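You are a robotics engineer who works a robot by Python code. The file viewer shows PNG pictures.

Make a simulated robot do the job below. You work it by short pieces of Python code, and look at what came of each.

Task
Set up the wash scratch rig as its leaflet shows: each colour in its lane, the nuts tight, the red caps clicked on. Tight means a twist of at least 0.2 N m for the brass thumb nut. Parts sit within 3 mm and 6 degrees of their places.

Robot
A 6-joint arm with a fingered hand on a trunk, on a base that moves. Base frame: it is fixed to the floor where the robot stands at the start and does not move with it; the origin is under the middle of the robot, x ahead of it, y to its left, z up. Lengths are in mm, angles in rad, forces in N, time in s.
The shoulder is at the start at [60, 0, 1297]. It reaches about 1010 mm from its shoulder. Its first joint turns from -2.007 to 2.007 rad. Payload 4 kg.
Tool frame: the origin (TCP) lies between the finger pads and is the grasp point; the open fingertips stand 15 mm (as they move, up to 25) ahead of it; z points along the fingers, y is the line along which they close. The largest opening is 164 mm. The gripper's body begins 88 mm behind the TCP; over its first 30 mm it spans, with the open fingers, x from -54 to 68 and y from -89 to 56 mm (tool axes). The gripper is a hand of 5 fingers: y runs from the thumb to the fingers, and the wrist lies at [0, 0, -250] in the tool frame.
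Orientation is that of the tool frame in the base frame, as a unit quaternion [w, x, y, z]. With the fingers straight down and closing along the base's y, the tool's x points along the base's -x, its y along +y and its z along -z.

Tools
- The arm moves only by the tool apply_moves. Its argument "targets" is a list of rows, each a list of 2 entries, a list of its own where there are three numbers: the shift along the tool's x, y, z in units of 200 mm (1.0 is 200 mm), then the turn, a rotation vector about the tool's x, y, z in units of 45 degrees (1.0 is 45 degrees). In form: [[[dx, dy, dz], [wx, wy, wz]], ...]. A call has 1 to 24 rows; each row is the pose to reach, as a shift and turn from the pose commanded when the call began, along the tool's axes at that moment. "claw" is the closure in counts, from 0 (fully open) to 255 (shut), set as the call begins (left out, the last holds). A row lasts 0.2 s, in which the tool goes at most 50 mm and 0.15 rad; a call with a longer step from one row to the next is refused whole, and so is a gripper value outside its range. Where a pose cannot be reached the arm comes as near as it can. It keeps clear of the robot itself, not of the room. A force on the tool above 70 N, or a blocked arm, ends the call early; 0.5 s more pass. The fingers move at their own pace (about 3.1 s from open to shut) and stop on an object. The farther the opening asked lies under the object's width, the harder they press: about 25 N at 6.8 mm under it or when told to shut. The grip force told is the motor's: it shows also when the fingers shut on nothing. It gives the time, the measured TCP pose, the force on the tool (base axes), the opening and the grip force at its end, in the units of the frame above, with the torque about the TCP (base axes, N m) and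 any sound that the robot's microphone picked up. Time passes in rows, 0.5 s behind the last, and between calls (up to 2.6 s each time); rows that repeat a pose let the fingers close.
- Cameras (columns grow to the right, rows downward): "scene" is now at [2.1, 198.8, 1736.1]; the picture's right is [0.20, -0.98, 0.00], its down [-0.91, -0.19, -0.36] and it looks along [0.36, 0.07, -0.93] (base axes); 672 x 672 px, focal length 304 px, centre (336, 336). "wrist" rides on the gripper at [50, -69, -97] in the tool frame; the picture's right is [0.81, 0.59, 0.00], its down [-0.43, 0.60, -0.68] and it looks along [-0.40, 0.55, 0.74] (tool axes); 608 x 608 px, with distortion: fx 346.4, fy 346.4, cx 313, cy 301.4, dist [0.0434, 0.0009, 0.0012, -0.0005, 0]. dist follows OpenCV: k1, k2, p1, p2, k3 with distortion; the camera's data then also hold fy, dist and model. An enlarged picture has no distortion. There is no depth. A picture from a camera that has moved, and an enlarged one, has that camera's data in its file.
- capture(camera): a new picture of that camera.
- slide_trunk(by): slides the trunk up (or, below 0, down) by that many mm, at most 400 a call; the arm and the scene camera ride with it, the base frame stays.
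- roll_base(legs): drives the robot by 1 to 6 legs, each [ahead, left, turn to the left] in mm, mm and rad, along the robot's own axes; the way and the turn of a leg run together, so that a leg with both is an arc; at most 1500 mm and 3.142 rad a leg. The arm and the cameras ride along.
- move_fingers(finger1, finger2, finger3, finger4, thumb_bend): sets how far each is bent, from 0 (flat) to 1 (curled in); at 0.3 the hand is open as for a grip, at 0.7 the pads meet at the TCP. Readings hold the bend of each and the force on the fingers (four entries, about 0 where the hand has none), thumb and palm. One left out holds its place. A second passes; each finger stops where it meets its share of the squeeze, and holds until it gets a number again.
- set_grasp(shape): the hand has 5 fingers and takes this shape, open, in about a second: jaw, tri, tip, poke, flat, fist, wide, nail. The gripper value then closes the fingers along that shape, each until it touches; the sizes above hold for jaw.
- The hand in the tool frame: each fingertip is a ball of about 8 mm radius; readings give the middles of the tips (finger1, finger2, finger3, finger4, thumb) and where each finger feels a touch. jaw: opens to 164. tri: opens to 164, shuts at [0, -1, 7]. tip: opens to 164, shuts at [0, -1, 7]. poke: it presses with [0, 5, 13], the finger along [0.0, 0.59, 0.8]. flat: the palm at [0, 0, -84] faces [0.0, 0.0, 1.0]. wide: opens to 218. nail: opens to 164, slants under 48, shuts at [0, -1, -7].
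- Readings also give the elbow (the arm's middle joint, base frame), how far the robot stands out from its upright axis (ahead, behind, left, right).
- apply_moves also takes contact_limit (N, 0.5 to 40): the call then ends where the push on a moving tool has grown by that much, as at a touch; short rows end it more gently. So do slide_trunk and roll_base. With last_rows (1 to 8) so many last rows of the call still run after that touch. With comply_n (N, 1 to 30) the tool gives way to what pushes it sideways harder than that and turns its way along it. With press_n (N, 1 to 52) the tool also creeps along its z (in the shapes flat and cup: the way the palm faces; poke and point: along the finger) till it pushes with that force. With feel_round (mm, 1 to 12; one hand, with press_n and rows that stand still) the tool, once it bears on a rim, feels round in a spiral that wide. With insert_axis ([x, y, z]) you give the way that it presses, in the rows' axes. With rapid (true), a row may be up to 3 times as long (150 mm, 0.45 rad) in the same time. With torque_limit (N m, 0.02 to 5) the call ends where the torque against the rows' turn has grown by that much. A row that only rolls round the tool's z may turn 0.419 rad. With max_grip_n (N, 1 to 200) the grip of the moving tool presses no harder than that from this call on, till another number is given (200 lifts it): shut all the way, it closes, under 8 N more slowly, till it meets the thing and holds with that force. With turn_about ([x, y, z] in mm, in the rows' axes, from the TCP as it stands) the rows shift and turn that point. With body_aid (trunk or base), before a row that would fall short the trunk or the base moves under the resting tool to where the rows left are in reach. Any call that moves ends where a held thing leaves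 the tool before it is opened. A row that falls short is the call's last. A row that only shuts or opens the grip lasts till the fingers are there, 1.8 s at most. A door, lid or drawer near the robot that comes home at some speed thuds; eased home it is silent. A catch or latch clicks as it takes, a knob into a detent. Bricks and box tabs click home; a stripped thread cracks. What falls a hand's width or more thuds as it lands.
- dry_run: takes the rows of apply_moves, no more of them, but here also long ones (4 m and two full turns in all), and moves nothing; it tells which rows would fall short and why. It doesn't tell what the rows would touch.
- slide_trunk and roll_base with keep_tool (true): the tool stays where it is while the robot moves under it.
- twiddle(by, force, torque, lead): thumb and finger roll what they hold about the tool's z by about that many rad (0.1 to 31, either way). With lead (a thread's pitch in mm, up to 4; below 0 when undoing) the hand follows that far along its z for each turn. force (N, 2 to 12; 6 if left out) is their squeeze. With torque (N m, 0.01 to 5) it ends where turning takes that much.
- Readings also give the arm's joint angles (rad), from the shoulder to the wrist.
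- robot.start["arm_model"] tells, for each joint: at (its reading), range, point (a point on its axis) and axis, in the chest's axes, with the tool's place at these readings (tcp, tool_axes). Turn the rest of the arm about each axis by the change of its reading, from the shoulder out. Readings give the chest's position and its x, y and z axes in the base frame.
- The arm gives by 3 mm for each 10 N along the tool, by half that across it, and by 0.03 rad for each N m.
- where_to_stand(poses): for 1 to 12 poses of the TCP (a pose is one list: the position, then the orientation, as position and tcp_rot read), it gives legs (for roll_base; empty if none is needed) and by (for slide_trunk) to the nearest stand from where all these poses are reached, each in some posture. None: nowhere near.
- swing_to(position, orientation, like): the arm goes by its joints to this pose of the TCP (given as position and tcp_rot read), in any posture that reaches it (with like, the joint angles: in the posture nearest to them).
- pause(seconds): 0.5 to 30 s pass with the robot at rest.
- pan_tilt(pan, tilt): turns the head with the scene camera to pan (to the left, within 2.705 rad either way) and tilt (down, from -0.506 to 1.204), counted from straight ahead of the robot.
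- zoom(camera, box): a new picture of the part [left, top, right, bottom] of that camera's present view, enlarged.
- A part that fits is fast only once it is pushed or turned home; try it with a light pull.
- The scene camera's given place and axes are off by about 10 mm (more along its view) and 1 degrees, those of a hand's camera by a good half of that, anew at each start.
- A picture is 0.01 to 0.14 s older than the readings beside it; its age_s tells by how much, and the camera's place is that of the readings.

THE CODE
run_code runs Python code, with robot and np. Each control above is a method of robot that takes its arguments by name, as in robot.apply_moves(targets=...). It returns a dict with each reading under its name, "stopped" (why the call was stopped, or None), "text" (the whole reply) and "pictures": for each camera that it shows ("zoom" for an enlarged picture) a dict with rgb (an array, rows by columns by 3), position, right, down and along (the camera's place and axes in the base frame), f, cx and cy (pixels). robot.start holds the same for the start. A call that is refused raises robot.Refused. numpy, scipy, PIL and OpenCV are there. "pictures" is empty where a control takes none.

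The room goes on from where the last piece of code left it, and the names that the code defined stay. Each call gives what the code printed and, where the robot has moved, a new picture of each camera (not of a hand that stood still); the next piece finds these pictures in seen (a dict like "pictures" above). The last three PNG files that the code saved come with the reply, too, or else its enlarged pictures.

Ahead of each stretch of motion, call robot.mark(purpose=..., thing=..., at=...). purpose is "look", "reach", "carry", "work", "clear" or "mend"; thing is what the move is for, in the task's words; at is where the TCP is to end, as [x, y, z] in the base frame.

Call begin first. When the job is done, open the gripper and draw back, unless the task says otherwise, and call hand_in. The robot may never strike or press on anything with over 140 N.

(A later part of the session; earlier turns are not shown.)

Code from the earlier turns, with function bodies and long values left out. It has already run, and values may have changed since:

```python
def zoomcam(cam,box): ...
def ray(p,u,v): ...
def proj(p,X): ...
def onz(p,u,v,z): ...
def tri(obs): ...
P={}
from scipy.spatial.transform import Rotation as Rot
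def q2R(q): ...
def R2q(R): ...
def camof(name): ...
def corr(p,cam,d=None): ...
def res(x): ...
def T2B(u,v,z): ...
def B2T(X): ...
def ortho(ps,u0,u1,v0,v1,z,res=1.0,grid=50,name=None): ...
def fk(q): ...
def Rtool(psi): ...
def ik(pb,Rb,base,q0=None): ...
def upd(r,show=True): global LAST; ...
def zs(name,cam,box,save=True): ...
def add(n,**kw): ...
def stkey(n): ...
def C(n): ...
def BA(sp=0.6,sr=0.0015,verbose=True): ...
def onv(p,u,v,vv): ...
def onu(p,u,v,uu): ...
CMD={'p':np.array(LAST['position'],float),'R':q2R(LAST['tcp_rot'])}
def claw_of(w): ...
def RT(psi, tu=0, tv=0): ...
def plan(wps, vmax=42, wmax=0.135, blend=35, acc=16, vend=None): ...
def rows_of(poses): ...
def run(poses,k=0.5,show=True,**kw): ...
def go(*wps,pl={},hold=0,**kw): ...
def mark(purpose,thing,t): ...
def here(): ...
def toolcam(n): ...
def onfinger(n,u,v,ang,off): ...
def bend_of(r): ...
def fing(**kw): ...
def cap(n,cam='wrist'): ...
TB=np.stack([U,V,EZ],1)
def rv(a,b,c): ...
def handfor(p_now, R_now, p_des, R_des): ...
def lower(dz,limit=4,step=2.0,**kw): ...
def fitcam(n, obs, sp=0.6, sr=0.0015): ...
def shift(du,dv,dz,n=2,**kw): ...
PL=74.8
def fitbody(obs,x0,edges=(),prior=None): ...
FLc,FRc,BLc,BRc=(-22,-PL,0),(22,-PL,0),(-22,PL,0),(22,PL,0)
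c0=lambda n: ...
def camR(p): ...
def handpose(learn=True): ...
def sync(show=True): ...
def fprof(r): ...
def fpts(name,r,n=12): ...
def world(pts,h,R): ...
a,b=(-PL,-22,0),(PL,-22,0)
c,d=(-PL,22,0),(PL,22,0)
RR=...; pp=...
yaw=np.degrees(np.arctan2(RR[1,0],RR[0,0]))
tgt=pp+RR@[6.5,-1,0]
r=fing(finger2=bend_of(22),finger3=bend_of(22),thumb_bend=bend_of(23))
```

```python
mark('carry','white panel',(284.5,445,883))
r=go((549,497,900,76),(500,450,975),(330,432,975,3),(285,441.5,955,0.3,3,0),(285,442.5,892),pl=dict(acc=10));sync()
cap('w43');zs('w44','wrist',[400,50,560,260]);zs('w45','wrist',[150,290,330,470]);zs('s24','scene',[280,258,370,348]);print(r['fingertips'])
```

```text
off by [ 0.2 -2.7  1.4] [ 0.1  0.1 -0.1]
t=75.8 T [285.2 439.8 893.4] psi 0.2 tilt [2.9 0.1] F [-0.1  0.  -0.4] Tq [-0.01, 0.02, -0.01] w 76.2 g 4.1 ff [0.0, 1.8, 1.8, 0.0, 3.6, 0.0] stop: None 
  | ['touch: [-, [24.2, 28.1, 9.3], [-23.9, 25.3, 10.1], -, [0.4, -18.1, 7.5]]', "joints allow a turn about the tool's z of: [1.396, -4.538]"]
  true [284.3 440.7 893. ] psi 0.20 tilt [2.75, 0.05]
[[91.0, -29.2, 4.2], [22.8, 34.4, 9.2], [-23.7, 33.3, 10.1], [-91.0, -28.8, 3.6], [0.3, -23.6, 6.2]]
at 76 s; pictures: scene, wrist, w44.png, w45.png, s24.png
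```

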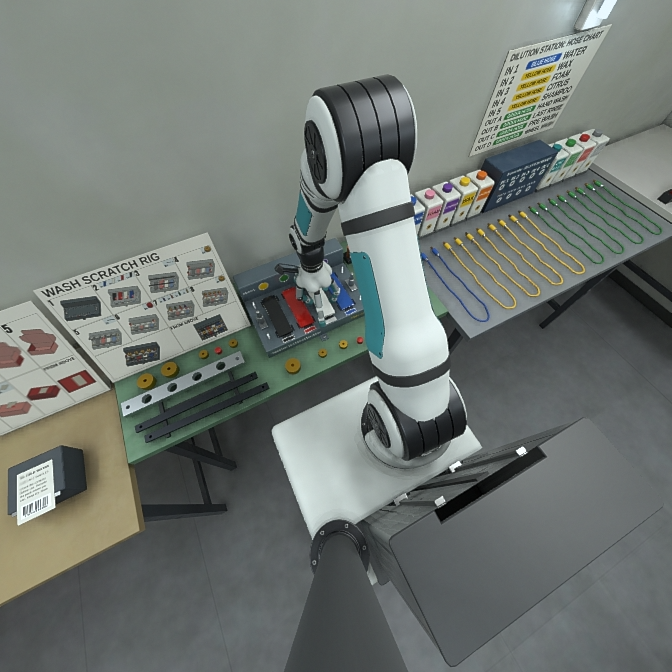

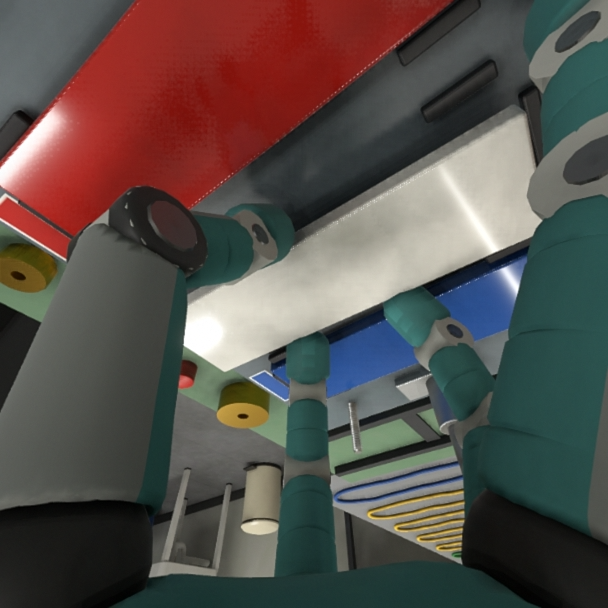

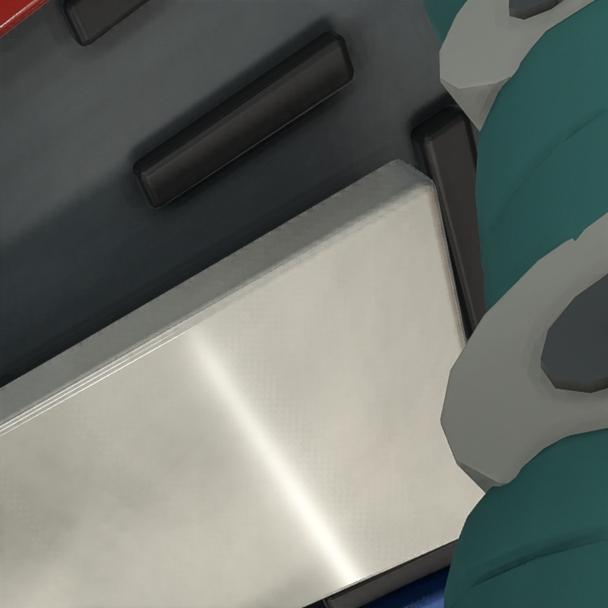

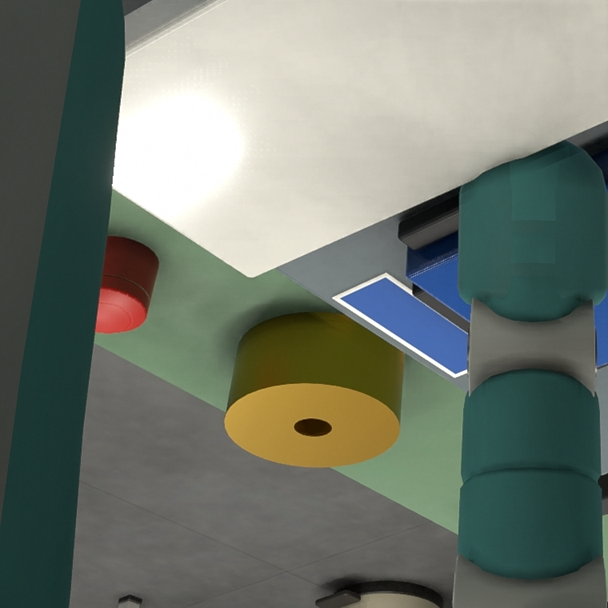

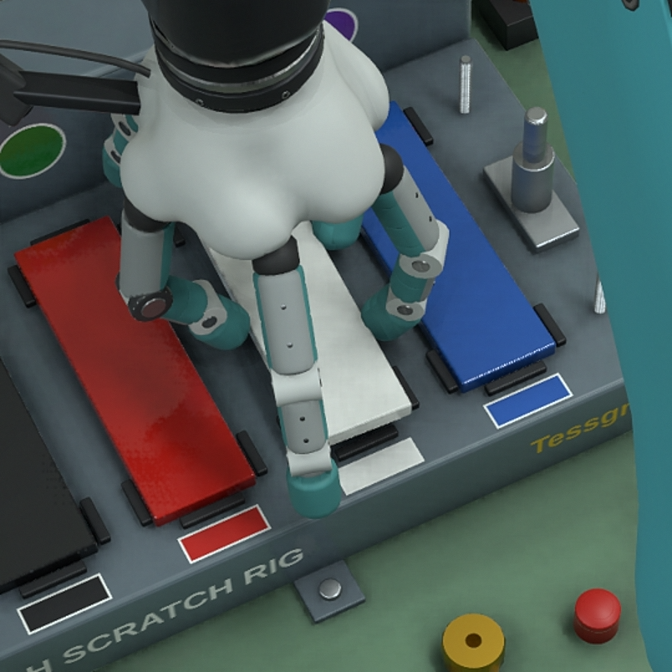

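```python
fitcam('w43',[('w45','lb2',332,297),('w45','lb3',387,272),('w45','lb1',456,378),('w45','wt1',312.5,427),('w43','studFR',357.5,449)])
pp,RR=fitbody([('w44',433,181,BLc),('w44',402,157,(-22,PL,-7)),('w45',250,279,FRc),('s24',412,406,FRc)],[290,450,885,0,0,0],
  edges=[('w44',308,606,FRc,BRc),('w44',458,538,FRc,BRc),('w44',466,340,BLc,BRc),('w45',113,188,FLc,FRc),('w44',2,386,(-22,-PL,-7),(-22,PL,-7)),('s24',332,434,FLc,FRc)])
print('ridge',B2T(onz(C('w44'),354,78,868)),B2T(onz(C('w44'),157,208,868)),B2T(onz(C('w44'),427,150,868)))
```

```text
cam [-0.3  0.3  0.2] [0.05, 0.04, 0.01] [ 0.5  0.4 -0.7  1.2 -1.8 -1.3  1.9 -1.6  1.   2.6]
  res [ 0.9 -1.2 -0.8  0.2 -1.   0.3  0.3 -0.4  1.1 -0.1  0.3  0.4 -2.4 -3.1] 
  pose [290.3 446.6 883.8] [-0.03, -0.34, -1.93]
ridge [265.2 522.4 868. ] [265.3 501.5 868. ] [276.5 527.  868. ]
at 76 s; pictures: none, as the robot has not moved
```

```python
def objnow(p_old,R_old,hp_old,hR_old):
    # pose of the held thing after the hand has moved (table frame)
    D=TB.T@CMD['R']@hR_old.T@TB;return here()+D@(np.array(p_old)-B2T(hp_old)),D@R_old
h0=(CMD['p'].copy(),CMD['R'].copy())
h,Rh=handfor(pp,RR,(289.5,451.8,877),rv(0,0,0.37));print(h)
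r=go((*h,Rh),pl=dict(vmax=5),k=0);sync()
p2,R2=objnow(pp,RR,*h0);print(p2,np.round(np.degrees(Rot.from_matrix(R2).as_rotvec()),2).tolist())
```

```text
[283.8 445.7 886.2]
t=76.5 T [284.  446.1 886.2] psi 2.4 tilt [2.3 0.3] F [ 0.2  0.8 -0.5] Tq [0.01, -0.01, 0.02] w 76.2 g 3.8 ff [0.0, 1.8, 1.8, 0.1, 3.5, 0.0] stop: None 
  | ['touch: [-, [24.6, 27.8, 8.6], [-23.8, 26.0, 10.1], -, [-0.2, -17.6, 7.2]]', "joints allow a turn about the tool's z of: [1.396, -4.538]"]
  true [283.2 446.4 886.1] psi 2.53 tilt [2.3, 0.16]
[288.9 452.5 876.9] [-0.02, 0.1, 0.4]
at 77 s; pictures: scene, wrist
```

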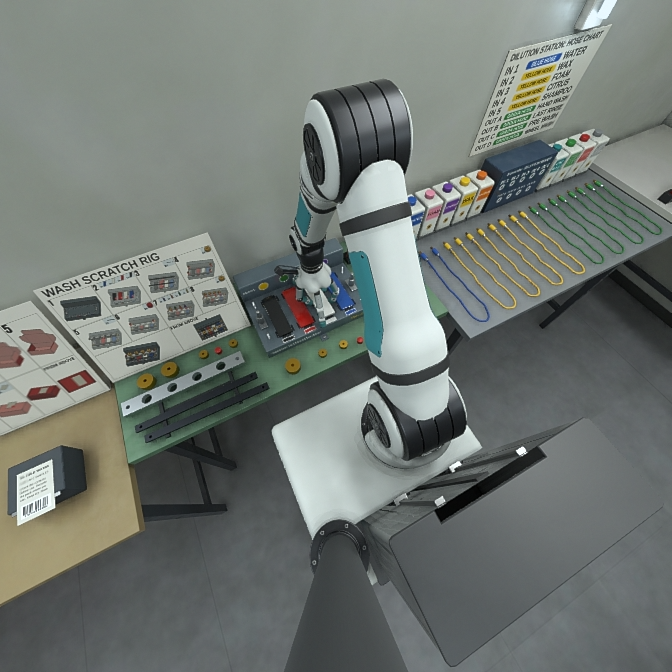

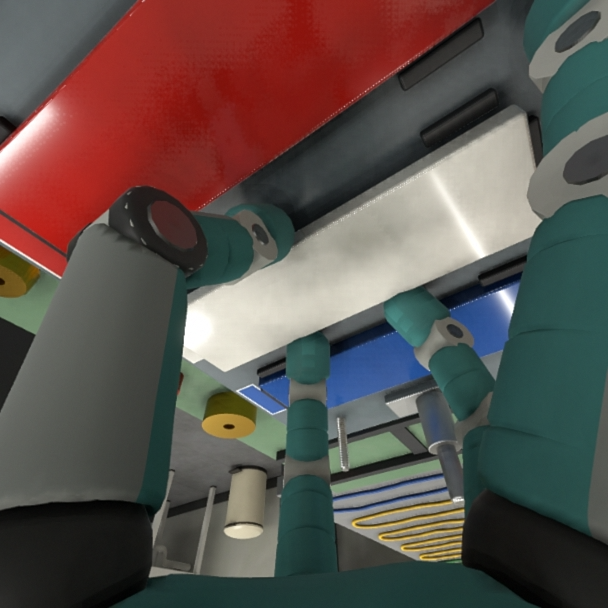

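```python
r=shift(0.5,-0.6,-3.5,n=2);sync()
p2,R2=objnow(pp,RR,*h0);print(p2,np.round(np.degrees(Rot.from_matrix(R2).as_rotvec()),2).tolist())
cap('w46');zs('w47','wrist',[400,50,560,260]);zs('w48','wrist',[150,290,330,470]);zs('s25','scene',[280,258,370,348]);print(r['fingertips'])
```

```text
off by [-0.3 -1.6  1.6] [ 0.3  0.1 -0.1]
t=77.1 T [283.4 444.2 884.2] psi 2.4 tilt [2.2 0.5] F [-0.2 -0.4 -0.4] Tq [-0.02, -0.0, 0.01] w 76.2 g 3.8 ff [0.0, 1.8, 1.6, 0.0, 3.7, 0.0] stop: None 
  | ['touch: [-, [23.3, 27.5, 9.8], [-23.8, 25.4, 10.2], -, [0.3, -17.5, 7.2]]', "joints allow a turn about the tool's z of: [1.396, -4.538]"]
  true [283.8 444.9 883.5] psi 2.61 tilt [2.31, 0.3]
[289.4 451.1 874.4] [0.11, 0.1, 0.48]
[[91.0, -29.2, 4.2], [22.8, 34.4, 9.2], [-23.7, 33.3, 10.1], [-91.0, -28.8, 3.6], [0.3, -23.6, 6.2]]
at 77 s; pictures: scene, wrist, w47.png, w48.png, s25.png
```

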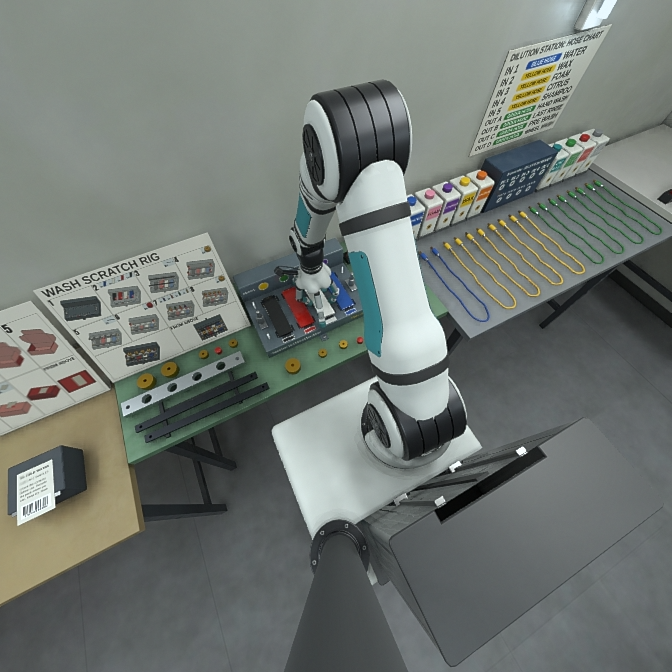

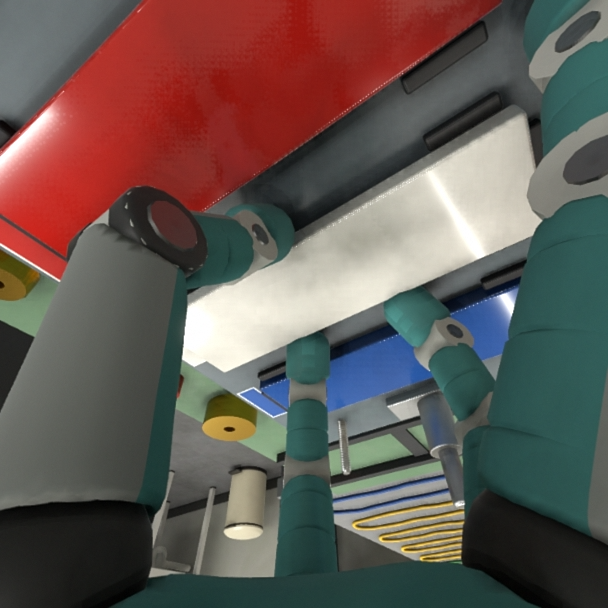

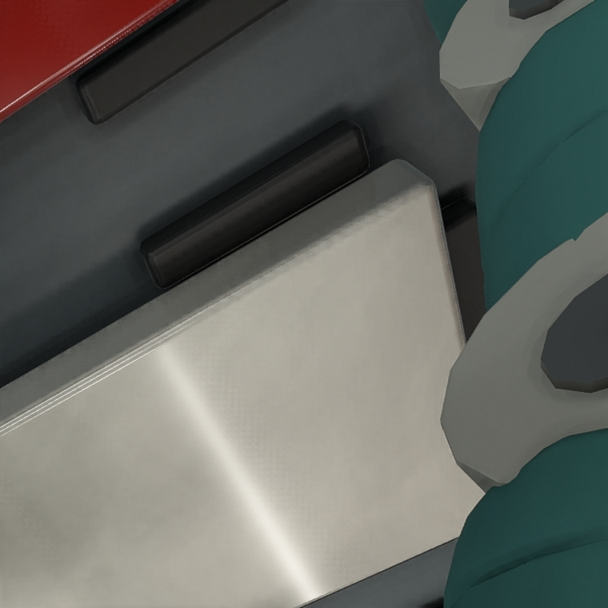

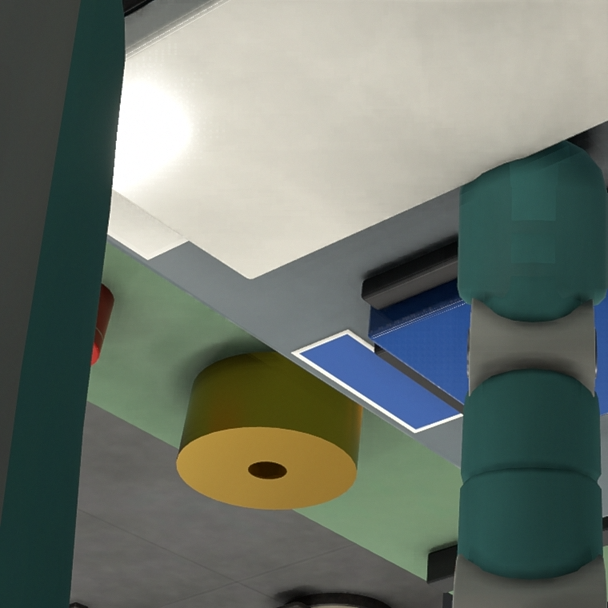

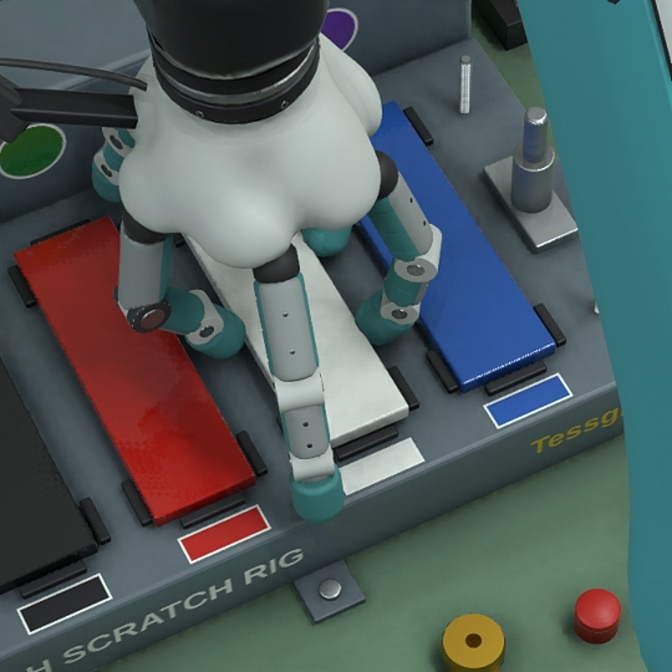

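```python
mark('clear','white panel',(284,441,950))
r=fing(finger2=bend_of(44.5),finger3=bend_of(44.5),thumb_bend=bend_of(29))
cap('w46');zs('w47','wrist',[400,50,560,260]);zs('w48','wrist',[150,290,330,470]);zs('s25','scene',[280,258,370,348]);
```

```text
t=78.4 T [283.5 444.  884.4] psi 2.4 tilt [2.2 0.5] F [-0.4  0.7  0.2] Tq [0.01, -0.0, 0.0] w 76.0 g 0.1 ff [0.0, 0.0, 0.1, 0.0, 0.1, 0.0] stop: None 
  tips [[91.0, -29.2, 4.2], [26.0, 36.5, 8.3], [-26.5, 36.9, 9.2], [-91.0, -28.8, 3.6], [0.0, -31.2, 6.3]] [0.26, 0.52, 0.51, 0.26, 0.59] ['mean force: [-0.04, 0.15, -0.08]']
at 78 s; pictures: scene, wrist, w47.png, w48.png, s25.png
```

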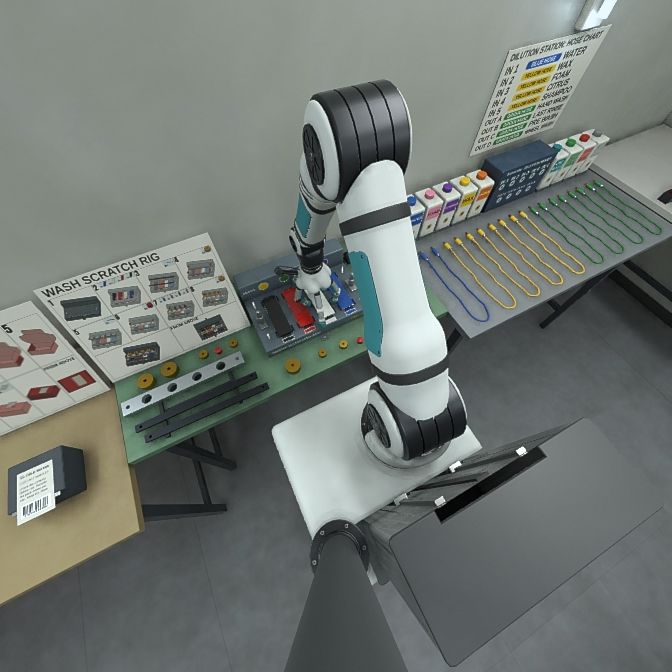

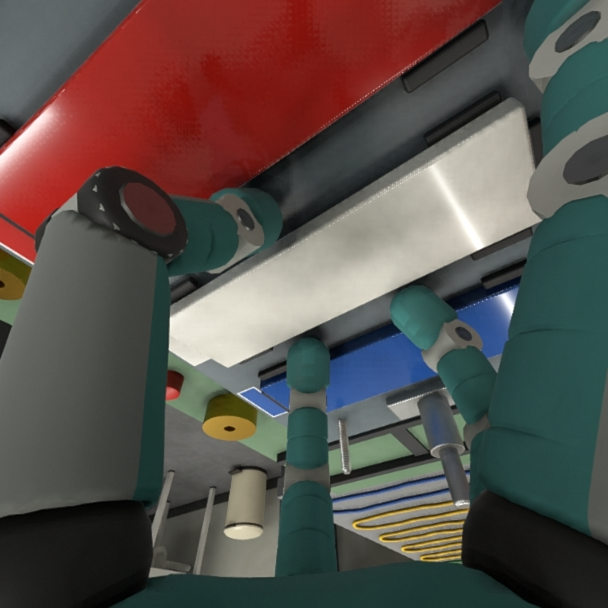

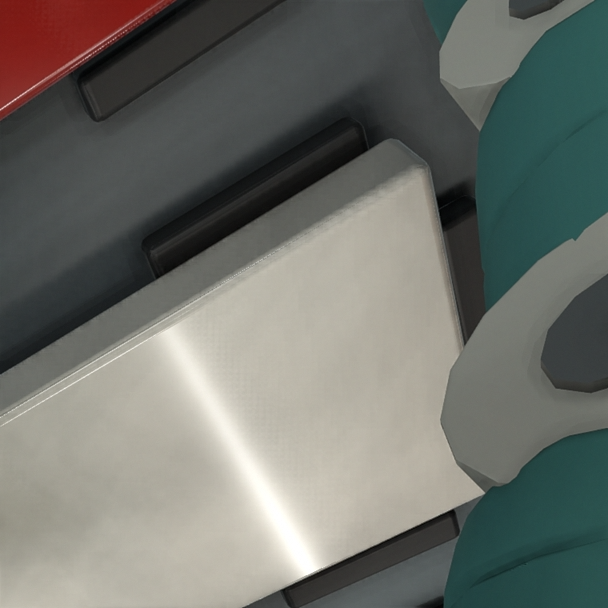

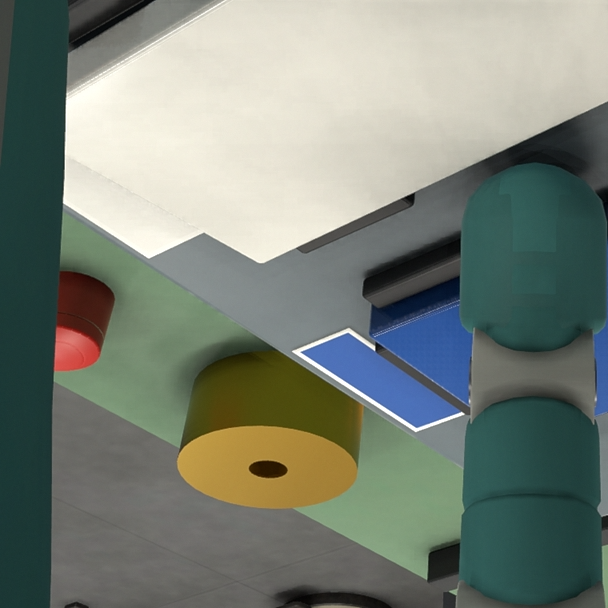

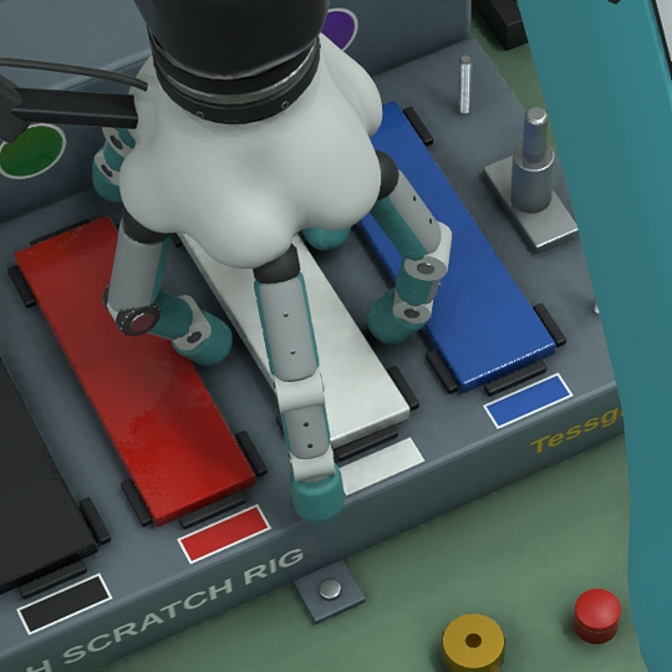

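```python
fitcam('w46',[('w48','lb2',292,351),('w48','lb3',349,327),('w48','lb1',416,431),('w48','wt1',268,469),('w46','studFR',347,472),('w46','postR',460,504)])
pp,RR=fitbody([('w47',429,162,BLc),('w47',394,137,(-22,PL,-7)),('w48',261,264,FRc),('s25',409,410,FRc)],[290,450,875,0,0,0],
  edges=[('w47',246,606,FRc,BRc),('w47',484,492,FRc,BRc),('w47',464,342,BLc,BRc),('w48',204,231,FLc,FRc),('w47',2,373,(-22,-PL,-7),(-22,PL,-7)),('s25',334,438,FLc,FRc)])
print([pp+RR@np.array(c) for c in(FLc,FRc,BRc,BLc)])
```

```text
cam [-0.7 -0.2 -1. ] [0.05, -0.04, -0.01] [-0.1 -0.1 -0.9  1.7 -2.  -0.3  0.9 -1.8 -0.5 -0.1  5.  -0.5]
  res [-0.5 -0.3  0.6 -0.4 -0.9  0.1  0.6 -1.7  1.  -0.6 -0.3  0.4 -1.4 -1.2] 
  pose [288.1 451.7 872.8] [-0.53, 3.47, 1.15]
[array([267.7, 376.5, 874.8]), array([311.6, 377.4, 872.1]), array([308.5, 527. , 870.8]), array([264.6, 526.1, 873.5])]
at 78 s; pictures: none, as the robot has not moved
```

```python
mark('mend','white panel',(284,445,884))
r=fing(thumb_bend=bend_of(19.5))
r=fing(thumb_bend=bend_of(27))
cap('w46');zs('w47','wrist',[400,50,560,260]);zs('w48','wrist',[150,290,330,470]);zs('s25','scene',[280,258,370,348]);
```

```text
t=79.7 T [282.5 444.3 885.4] psi 2.4 tilt [2.2 0.5] F [-2.2  0.1  1.6] Tq [-0.01, 0.01, 0.0] w 76.6 g 1.5 ff [0.0, 0.0, 0.0, 0.0, 2.4, 0.1] stop: None 
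  tips [[91.0, -29.2, 4.2], [26.5, 35.9, 6.9], [-25.8, 36.0, 6.9], [-91.0, -28.8, 3.6], [-0.3, -19.2, 7.9]] [0.26, 0.52, 0.52, 0.26, 0.64] ['mean force: [-0.63, 0.24, -0.13]', 'touch: [-, -, -, -, [-0.7, -15.3, 10.4]]']
t=80.8 T [283.4 444.4 884. ] psi 2.4 tilt [2.2 0.5] F [-0.7 -0.3 -0.4] Tq [0.01, 0.01, 0.03] w 75.9 g 0.2 ff [0.1, 0.1, 0.0, 0.0, 0.0, 0.0] stop: None 
  tips [[91.0, -29.2, 4.2], [26.5, 35.9, 6.9], [-25.8, 36.0, 6.9], [-91.0, -28.8, 3.6], [0.3, -27.7, 6.2]] [0.26, 0.52, 0.52, 0.26, 0.6] ['mean force: [-0.48, 0.31, 0.03]']
at 81 s; pictures: scene, wrist, w47.png, w48.png, s25.png
```

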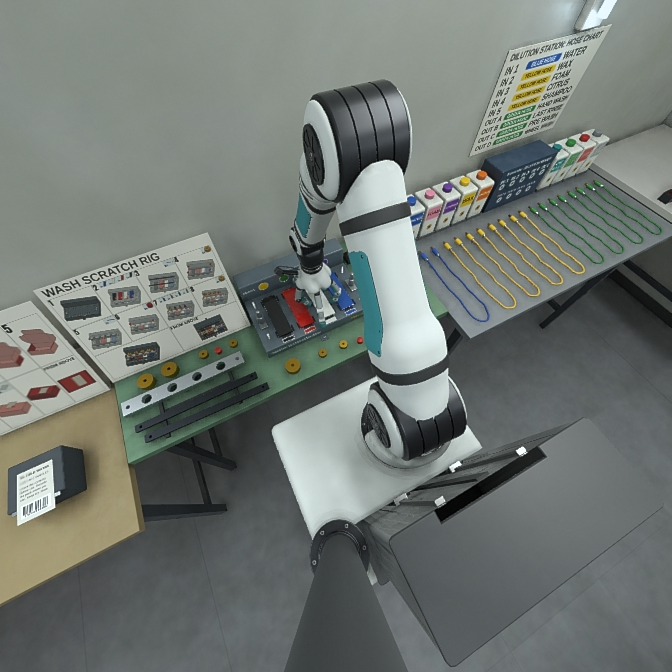

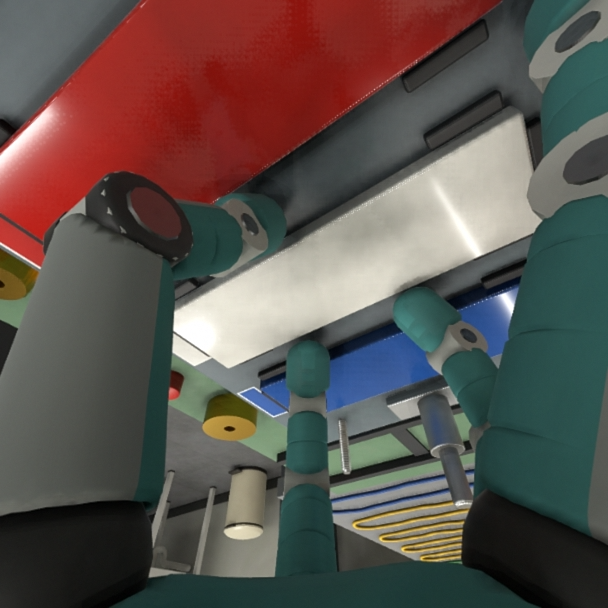

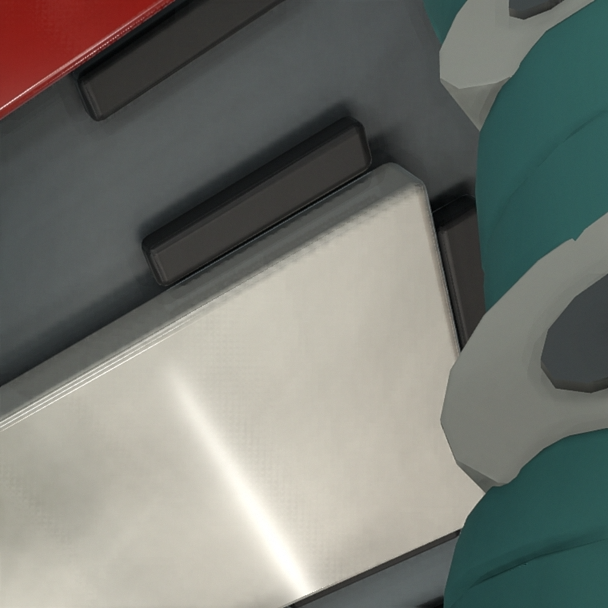

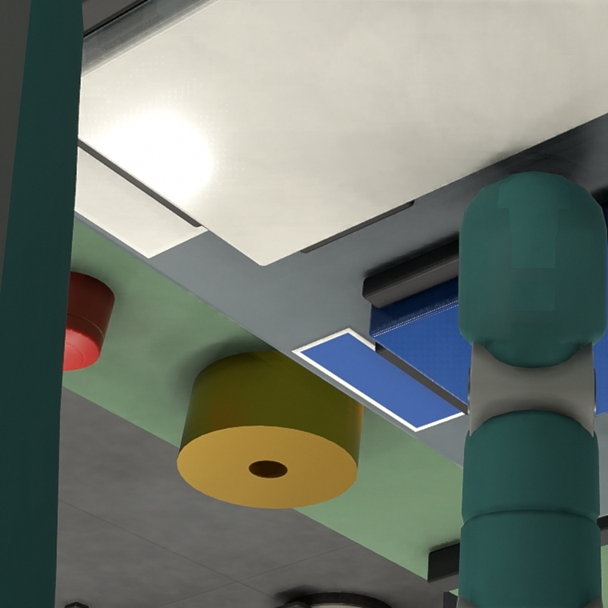

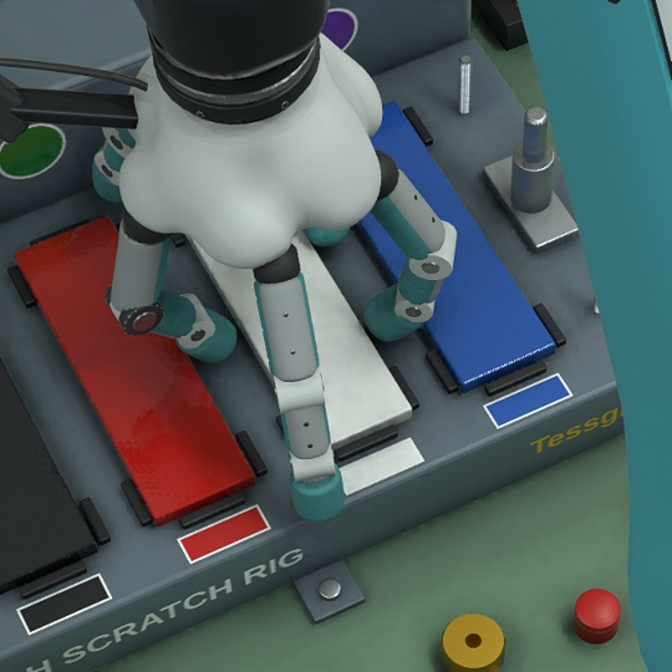

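```python
zs('s26','scene',[215,335,275,395]);zs('s27','scene',[115,390,175,450]);zs('s28','scene',[165,350,245,430])
for k in('b1L','b1R','b2L','b2R','brL','brR','nut1','nut2','nut3','nut4','cap1','cap2','wt1','wt2','wt3','wt4'):print(k,B2T(P[k]))
```

```text
b1L [-298.9  309.7  837.5]
b1R [ 10.9 311.6 837.5]
b2L [-280.8  271.9  837.5]
b2R [ 28.6 266.2 837.5]
brL [-317.5  375.6  845.5]
brR [ -7.9 380.5 845.5]
nut1 [295.3 287.8 832.2]
nut2 [226.2 290.4 832.2]
nut3 [ -4.9 445.2 832.2]
nut4 [-96.2 449.3 832.2]
cap1 [347.9 276.9 832.8]
cap2 [-52.9 441.2 832.7]
wt1 [409.6 285.2 839.1]
wt2 [129.2 290.2 839.1]
wt3 [-196.5  442.9  839.1]
wt4 [-265.   436.8  839.1]
at 81 s; pictures: s26.png, s27.png, s28.png
```

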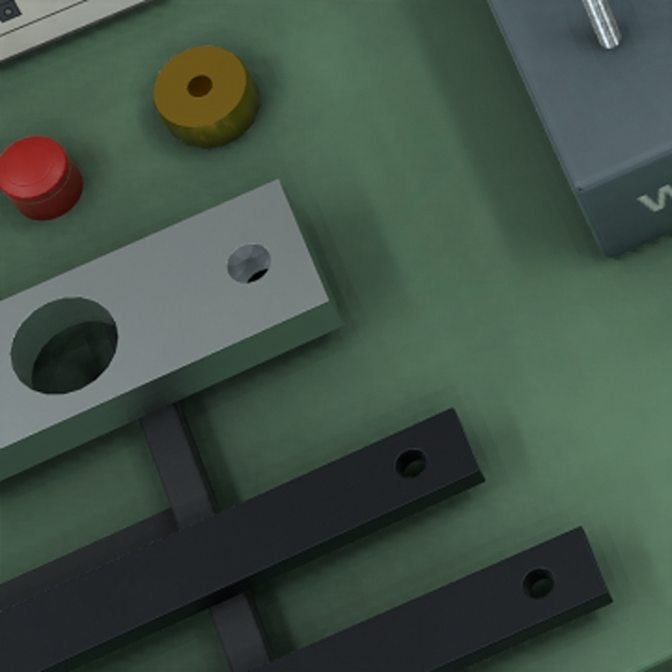

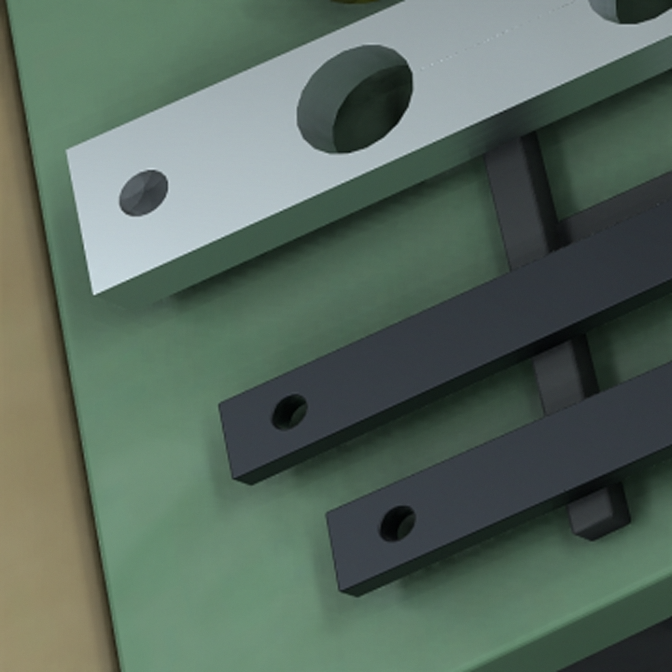

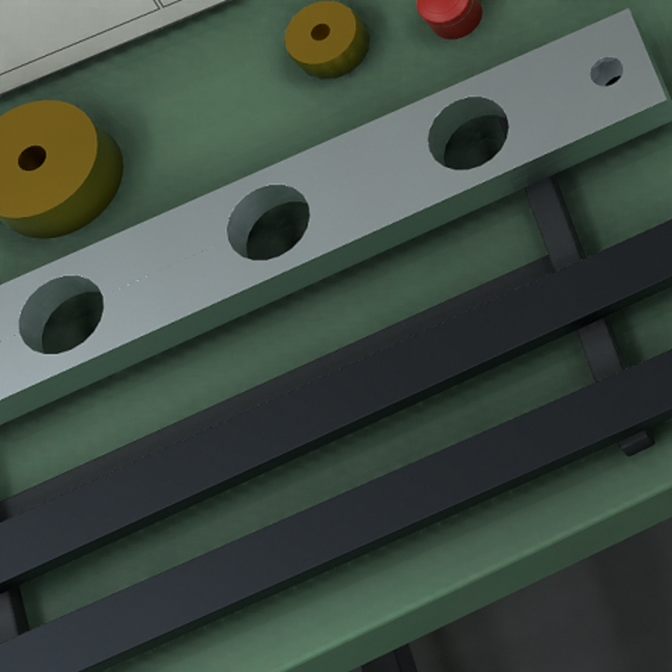

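```python
def pz(n,u,v,z): return B2T(onz(C(n),u,v,z))
zb=836.5
c1,c2=pz('s27',218,404,zb),pz('s27',233,476,zb);print('bar1 L end',c1,c2,'bottom',onv(C('s27'),251,486,c2[1]))
print('hole',pz('s27',289,412,zb),pz('s27',271,418,zb),pz('s27',307,405,zb))
print('bar2 L',pz('s27',326,513,zb),pz('s27',341,587,zb),pz('s27',397,523,zb))
print('R ends',pz('s26',454,408,zb),pz('s26',482,470,zb),pz('s26',411,462,zb),pz('s26',582,527,zb),pz('s26',609,590,zb),pz('s26',538,583,zb))
zb=844.5
c1,c2=pz('s27',66,150,zb),pz('s27',93,294,zb);print('bridge',c1,c2,'bottom',onv(C('s27'),130,314,c2[1]),pz('s26',279,180,zb),pz('s26',329,298,zb))
print('holes',pz('s27',143.5,193,zb),pz('s27',119,201,zb),pz('s27',168,185,zb),pz('s26',249,263,zb),pz('s27',355,99,zb),pz('s27',298,118,zb),pz('s27',412,81,zb))
print('nut',pz('s26',154,98,832.2),pz('s26',246,80,832.2),'hole',pz('s26',188,88,832.2),pz('s26',212,84,832.2))
print('rail',pz('s27',570,505,828.5),pz('s27',610,490,828.5),pz('s26',142,418,828.5),pz('s26',176,405,828.5))
print('cross',pz('s27',560,220,828.5),pz('s26',170,512,828.5),pz('s27',560,220,824),pz('s26',170,512,824))
print('wall',onv(C('s18'),527,0,548.5),onv(C('s18'),0,162,546.5),onv(C('s18'),440,6,548.2),'foot',pz('s18',530,50,864.7),pz('s18',0,255,864.7))
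zs('s29','scene',[300,225,380,305])
```

```text
bar1 L end [-314.6  319.9  836.5] [-314.2  301.   836.5] bottom [-315.2  301.   827.3]
hole [-299.8  310.3  836.5] [-303.9  310.8  836.5] [-295.7  310.   836.5]
bar2 L [-296.1  282.4  836.5] [-295.9  263.8  836.5] [-281.7  272.6  836.5]
R ends [ 25.3 321.7 836.5] [ 26.  302.2 836.5] [ 10.4 312.5 836.5] [ 43.4 276.  836.5] [ 43.6 257.1 836.5] [ 28.3 267.  836.5]
bridge [-333.8  395.9  844.5] [-333.1  356.3  844.5] bottom [-334.5  356.3  827.7] [  6.4 400.7 844.5] [  7.2 361.8 844.5]
holes [-318.6  376.2  844.5] [-324.2  376.9  844.5] [-312.9  375.6  844.5] [ -8.3 381.  844.5] [-268.5  376.9  844.5] [-281.8  378.4  844.5] [-255.1  375.2  844.5]
nut [-17.5 447.6 832.2] [  6.7 441.5 832.2] hole [ -8.3 446.4 832.2] [ -2.  444.6 832.2]
rail [-247.9  261.7  828.5] [-238.7  260.9  828.5] [-49.  360.1 828.5] [-39.9 359.6 828.5]
cross [-235.9  331.7  828.5] [-50.3 331.6 828.5] [-237.7  334.   824. ] [-51.  333.9 824. ]
wall [429.1 548.5 906. ] [129.9 546.5 937.2] [376.2 548.2 927. ] foot [431.8 548.7 864.7] [112.9 550.4 864.7]
at 81 s; pictures: s29.png
```

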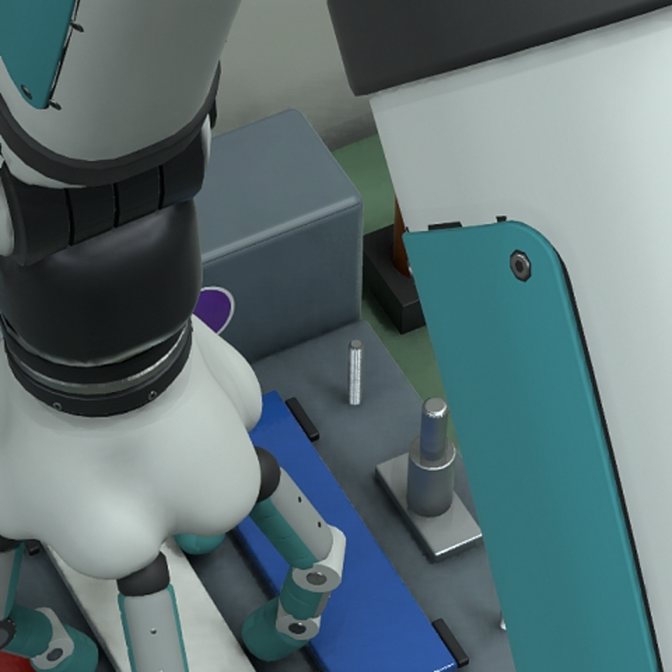

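```python
print('wall',onv(C('s29'),361,203,548.7),pz('s29',362,321,864.7))
sync();h=here()
B2=np.array([-126.6,269.6]);mark('reach','clamp bar',(*B2,842))
r=go((h[0],h[1]-3,925,3),(h[0]-30,h[1]-45,965,12),pl=dict(vend=40))
r=go((100,330,975,60),(-110,272,930,89),(*B2,905),(*B2,866),w=32,max_grip_n=14,pl=dict(acc=30,vend=14));sync()
cap('w49');zs('s30','scene',[140,360,240,460]);print(r['fingertips'],r['shape'])
```

```text
wall [428.  548.7 932.3] [430.2 549.8 864.7]
  true [283.9 444.6 883.7] psi 2.59 tilt [2.31, 0.29]
  off by [ 0.1  1.2 -1.9] [-0.2 -0.2  0.1]
t=82.1 T [254.  400.9 963.1] psi 12.1 tilt [ 0.2 -0.2] F [ 0.3 -0.3 -0.7] Tq [-0.02, 0.01, 0.01] w 76.0 g 0.1 ff [0.1, 0.1, 0.1, 0.0, 0.0, 0.0] stop: None 
  | ["joints allow a turn about the tool's z of: [1.571, -4.363]"]
  off by [-2.4  1.3 -2.7] [-0.  -0.3 -0.1]
t=85.5 T [-129.   270.9  863.3] psi 88.9 tilt [ 0.3 -0. ] F [-0.4 -0.3  0. ] Tq [-0.02, -0.01, -0.01] w 31.0 g 0.1 ff [0.0, 0.1, 0.1, 0.1, 0.1, 0.0] stop: None 
  | ["joints allow a turn about the tool's z of: [2.094, -3.84]"]
  true [-128.7  269.9  863.3] psi 88.89 tilt [0.2, -0.08]
[[113.1, -37.1, -11.2], [14.5, 20.1, 6.8], [-13.2, 18.4, 7.0], [-112.9, -36.8, -11.1], [0.5, -23.4, 7.4]] tri
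at 86 s; pictures: scene, wrist, s30.png
```

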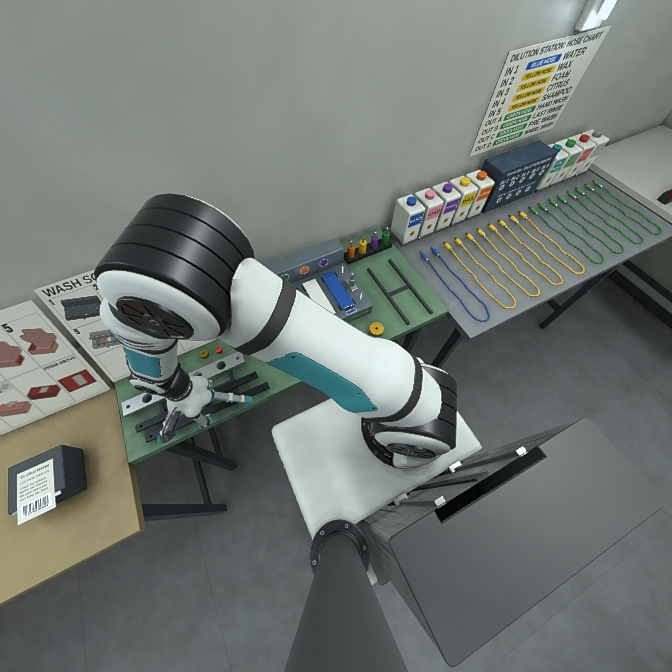

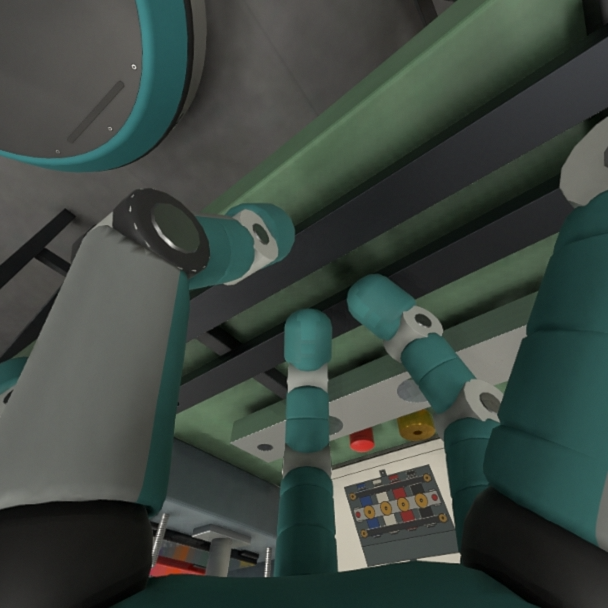

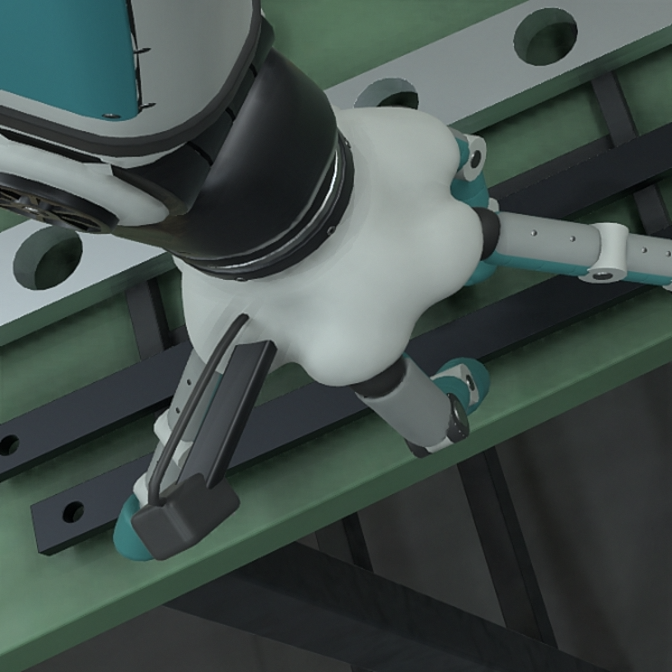

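```python
zs('w50','wrist',[220,380,460,500],False)
ortho([C('w49')],-200,20,230,410,837.3,0.25,grid=10,name='a')
print(proj(C('w49'),[P[k] for k in('brR','nut3','cap2')]))
```

```text
[[264.8 448. ]
 [314.6 461.9]
 [361.2 445.2]]
at 86 s; pictures: a.png
```

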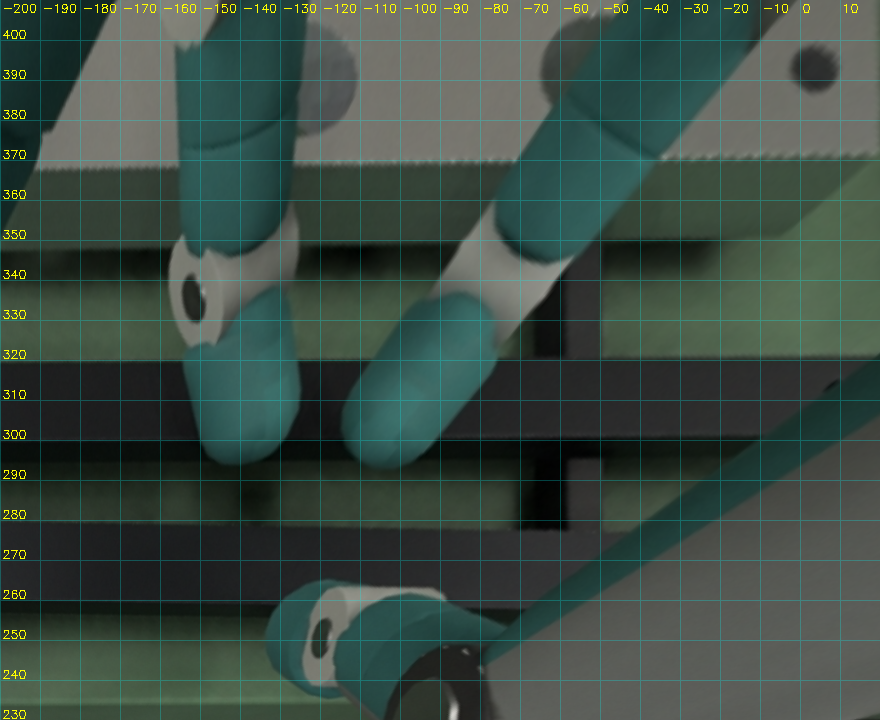

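```python
r=go((-126.6,268.9,854,88.95),(-126.6,268.9,841.8),pl=dict(vmax=14,vend=6,blend=5));sync()
def hold(n=3,**kw): return run([(CMD['p'],CMD['R'])]*n,k=0,**kw)
if abs(r['ft_force'][2])<3:
    r=hold(2,claw=255,max_grip_n=14);print(r['fingertips'])
```

```text
off by [0.1 0.7 3.2] [ 0.  -0.1 -0. ]
t=86.4 T [-126.5  269.6  845. ] psi 88.9 tilt [0.1 0. ] F [-0.1  0.   0.2] Tq [0.01, -0.02, -0.01] w 31.0 g 0.1 ff [0.0, 0.3, 0.0, 0.1, 0.1, 0.1] stop: None 
  | ['touch: [-, [17.9, 30.6, 5.5], -, -, -]', "joints allow a turn about the tool's z of: [2.094, -3.84]"]
  true [-125.8  269.4  843.8] psi 88.84 tilt [0.17, -0.06]
t=88.1 T [-126.5  269.7  844.8] psi 88.8 tilt [ 0.1 -0.1] F [ 0.1 -0.3 -0.1] Tq [0.02, 0.02, -0.02] w 18.7 g 14.3 ff [0.0, 7.4, 6.8, 0.0, 14.2, 0.0] stop: None 
  | ['mean force: [-0.24, 0.01, 0.15]', 'touch: [-, [9.5, 8.9, 5.6], [-9.1, 9.2, 5.6], -, [0.3, -11.2, 5.8]]', "joints allow a turn about the tool's z of: [2.094, -3.84]"]
[[97.4, -31.3, -0.1], [8.5, 16.0, 6.6], [-9.5, 14.4, 6.0], [-98.5, -32.1, -1.0], [0.3, -16.1, 5.5]]
at 88 s; pictures: scene, wrist
```

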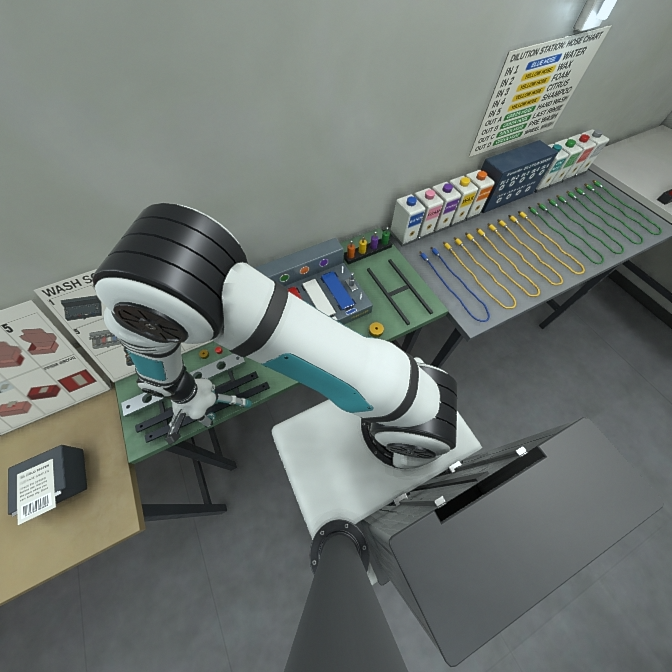

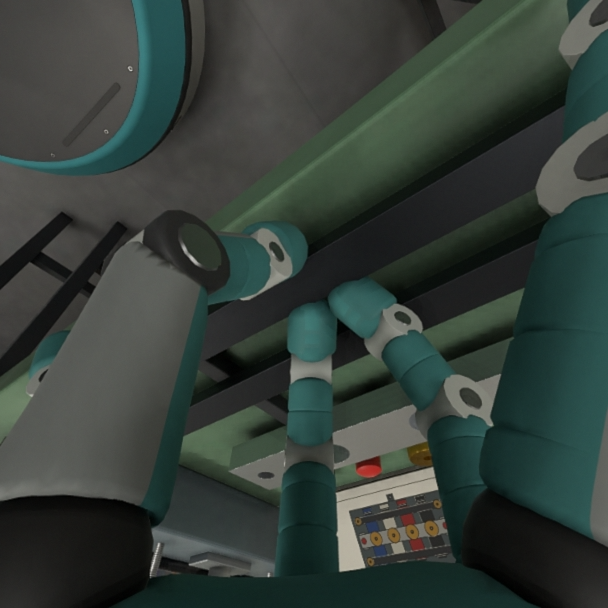

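```python
mark('carry','clamp bar',(255,390.5,893))
r=go((-126,272,890,88.9),(-20,320,950),(230,385,950,90.4),(255.3,390.4,945),(255.3,390.4,919),pl=dict(acc=9,vmax=36));sync()
cap('w51');zs('s31','scene',[250,305,310,365]);zs('s32','scene',[325,270,385,330]);print(r['fingertips'])
```

```text
t=92.0 T [256.5 390.4 920.2] psi 90.5 tilt [-0.6  0. ] F [ 0.5  0.  -1.3] Tq [-0.02, 0.02, -0.02] w 18.3 g 14.7 ff [0.0, 7.6, 7.7, 0.1, 15.4, 0.0] stop: None 
  | ['touch: [-, [10.6, 7.2, 6.2], [-9.8, 7.9, 5.9], -, [-0.1, -11.1, 6.8]]', "joints allow a turn about the tool's z of: [2.967, -2.967]"]
  true [257.  390.9 919.7] psi 90.50 tilt [-0.62, 0.03]
[[88.9, -28.9, 5.1], [10.6, 12.7, 6.3], [-9.6, 12.9, 5.4], [-88.4, -29.1, 3.9], [-0.3, -16.9, 7.4]]
at 92 s; pictures: scene, wrist, s31.png, s32.png
```

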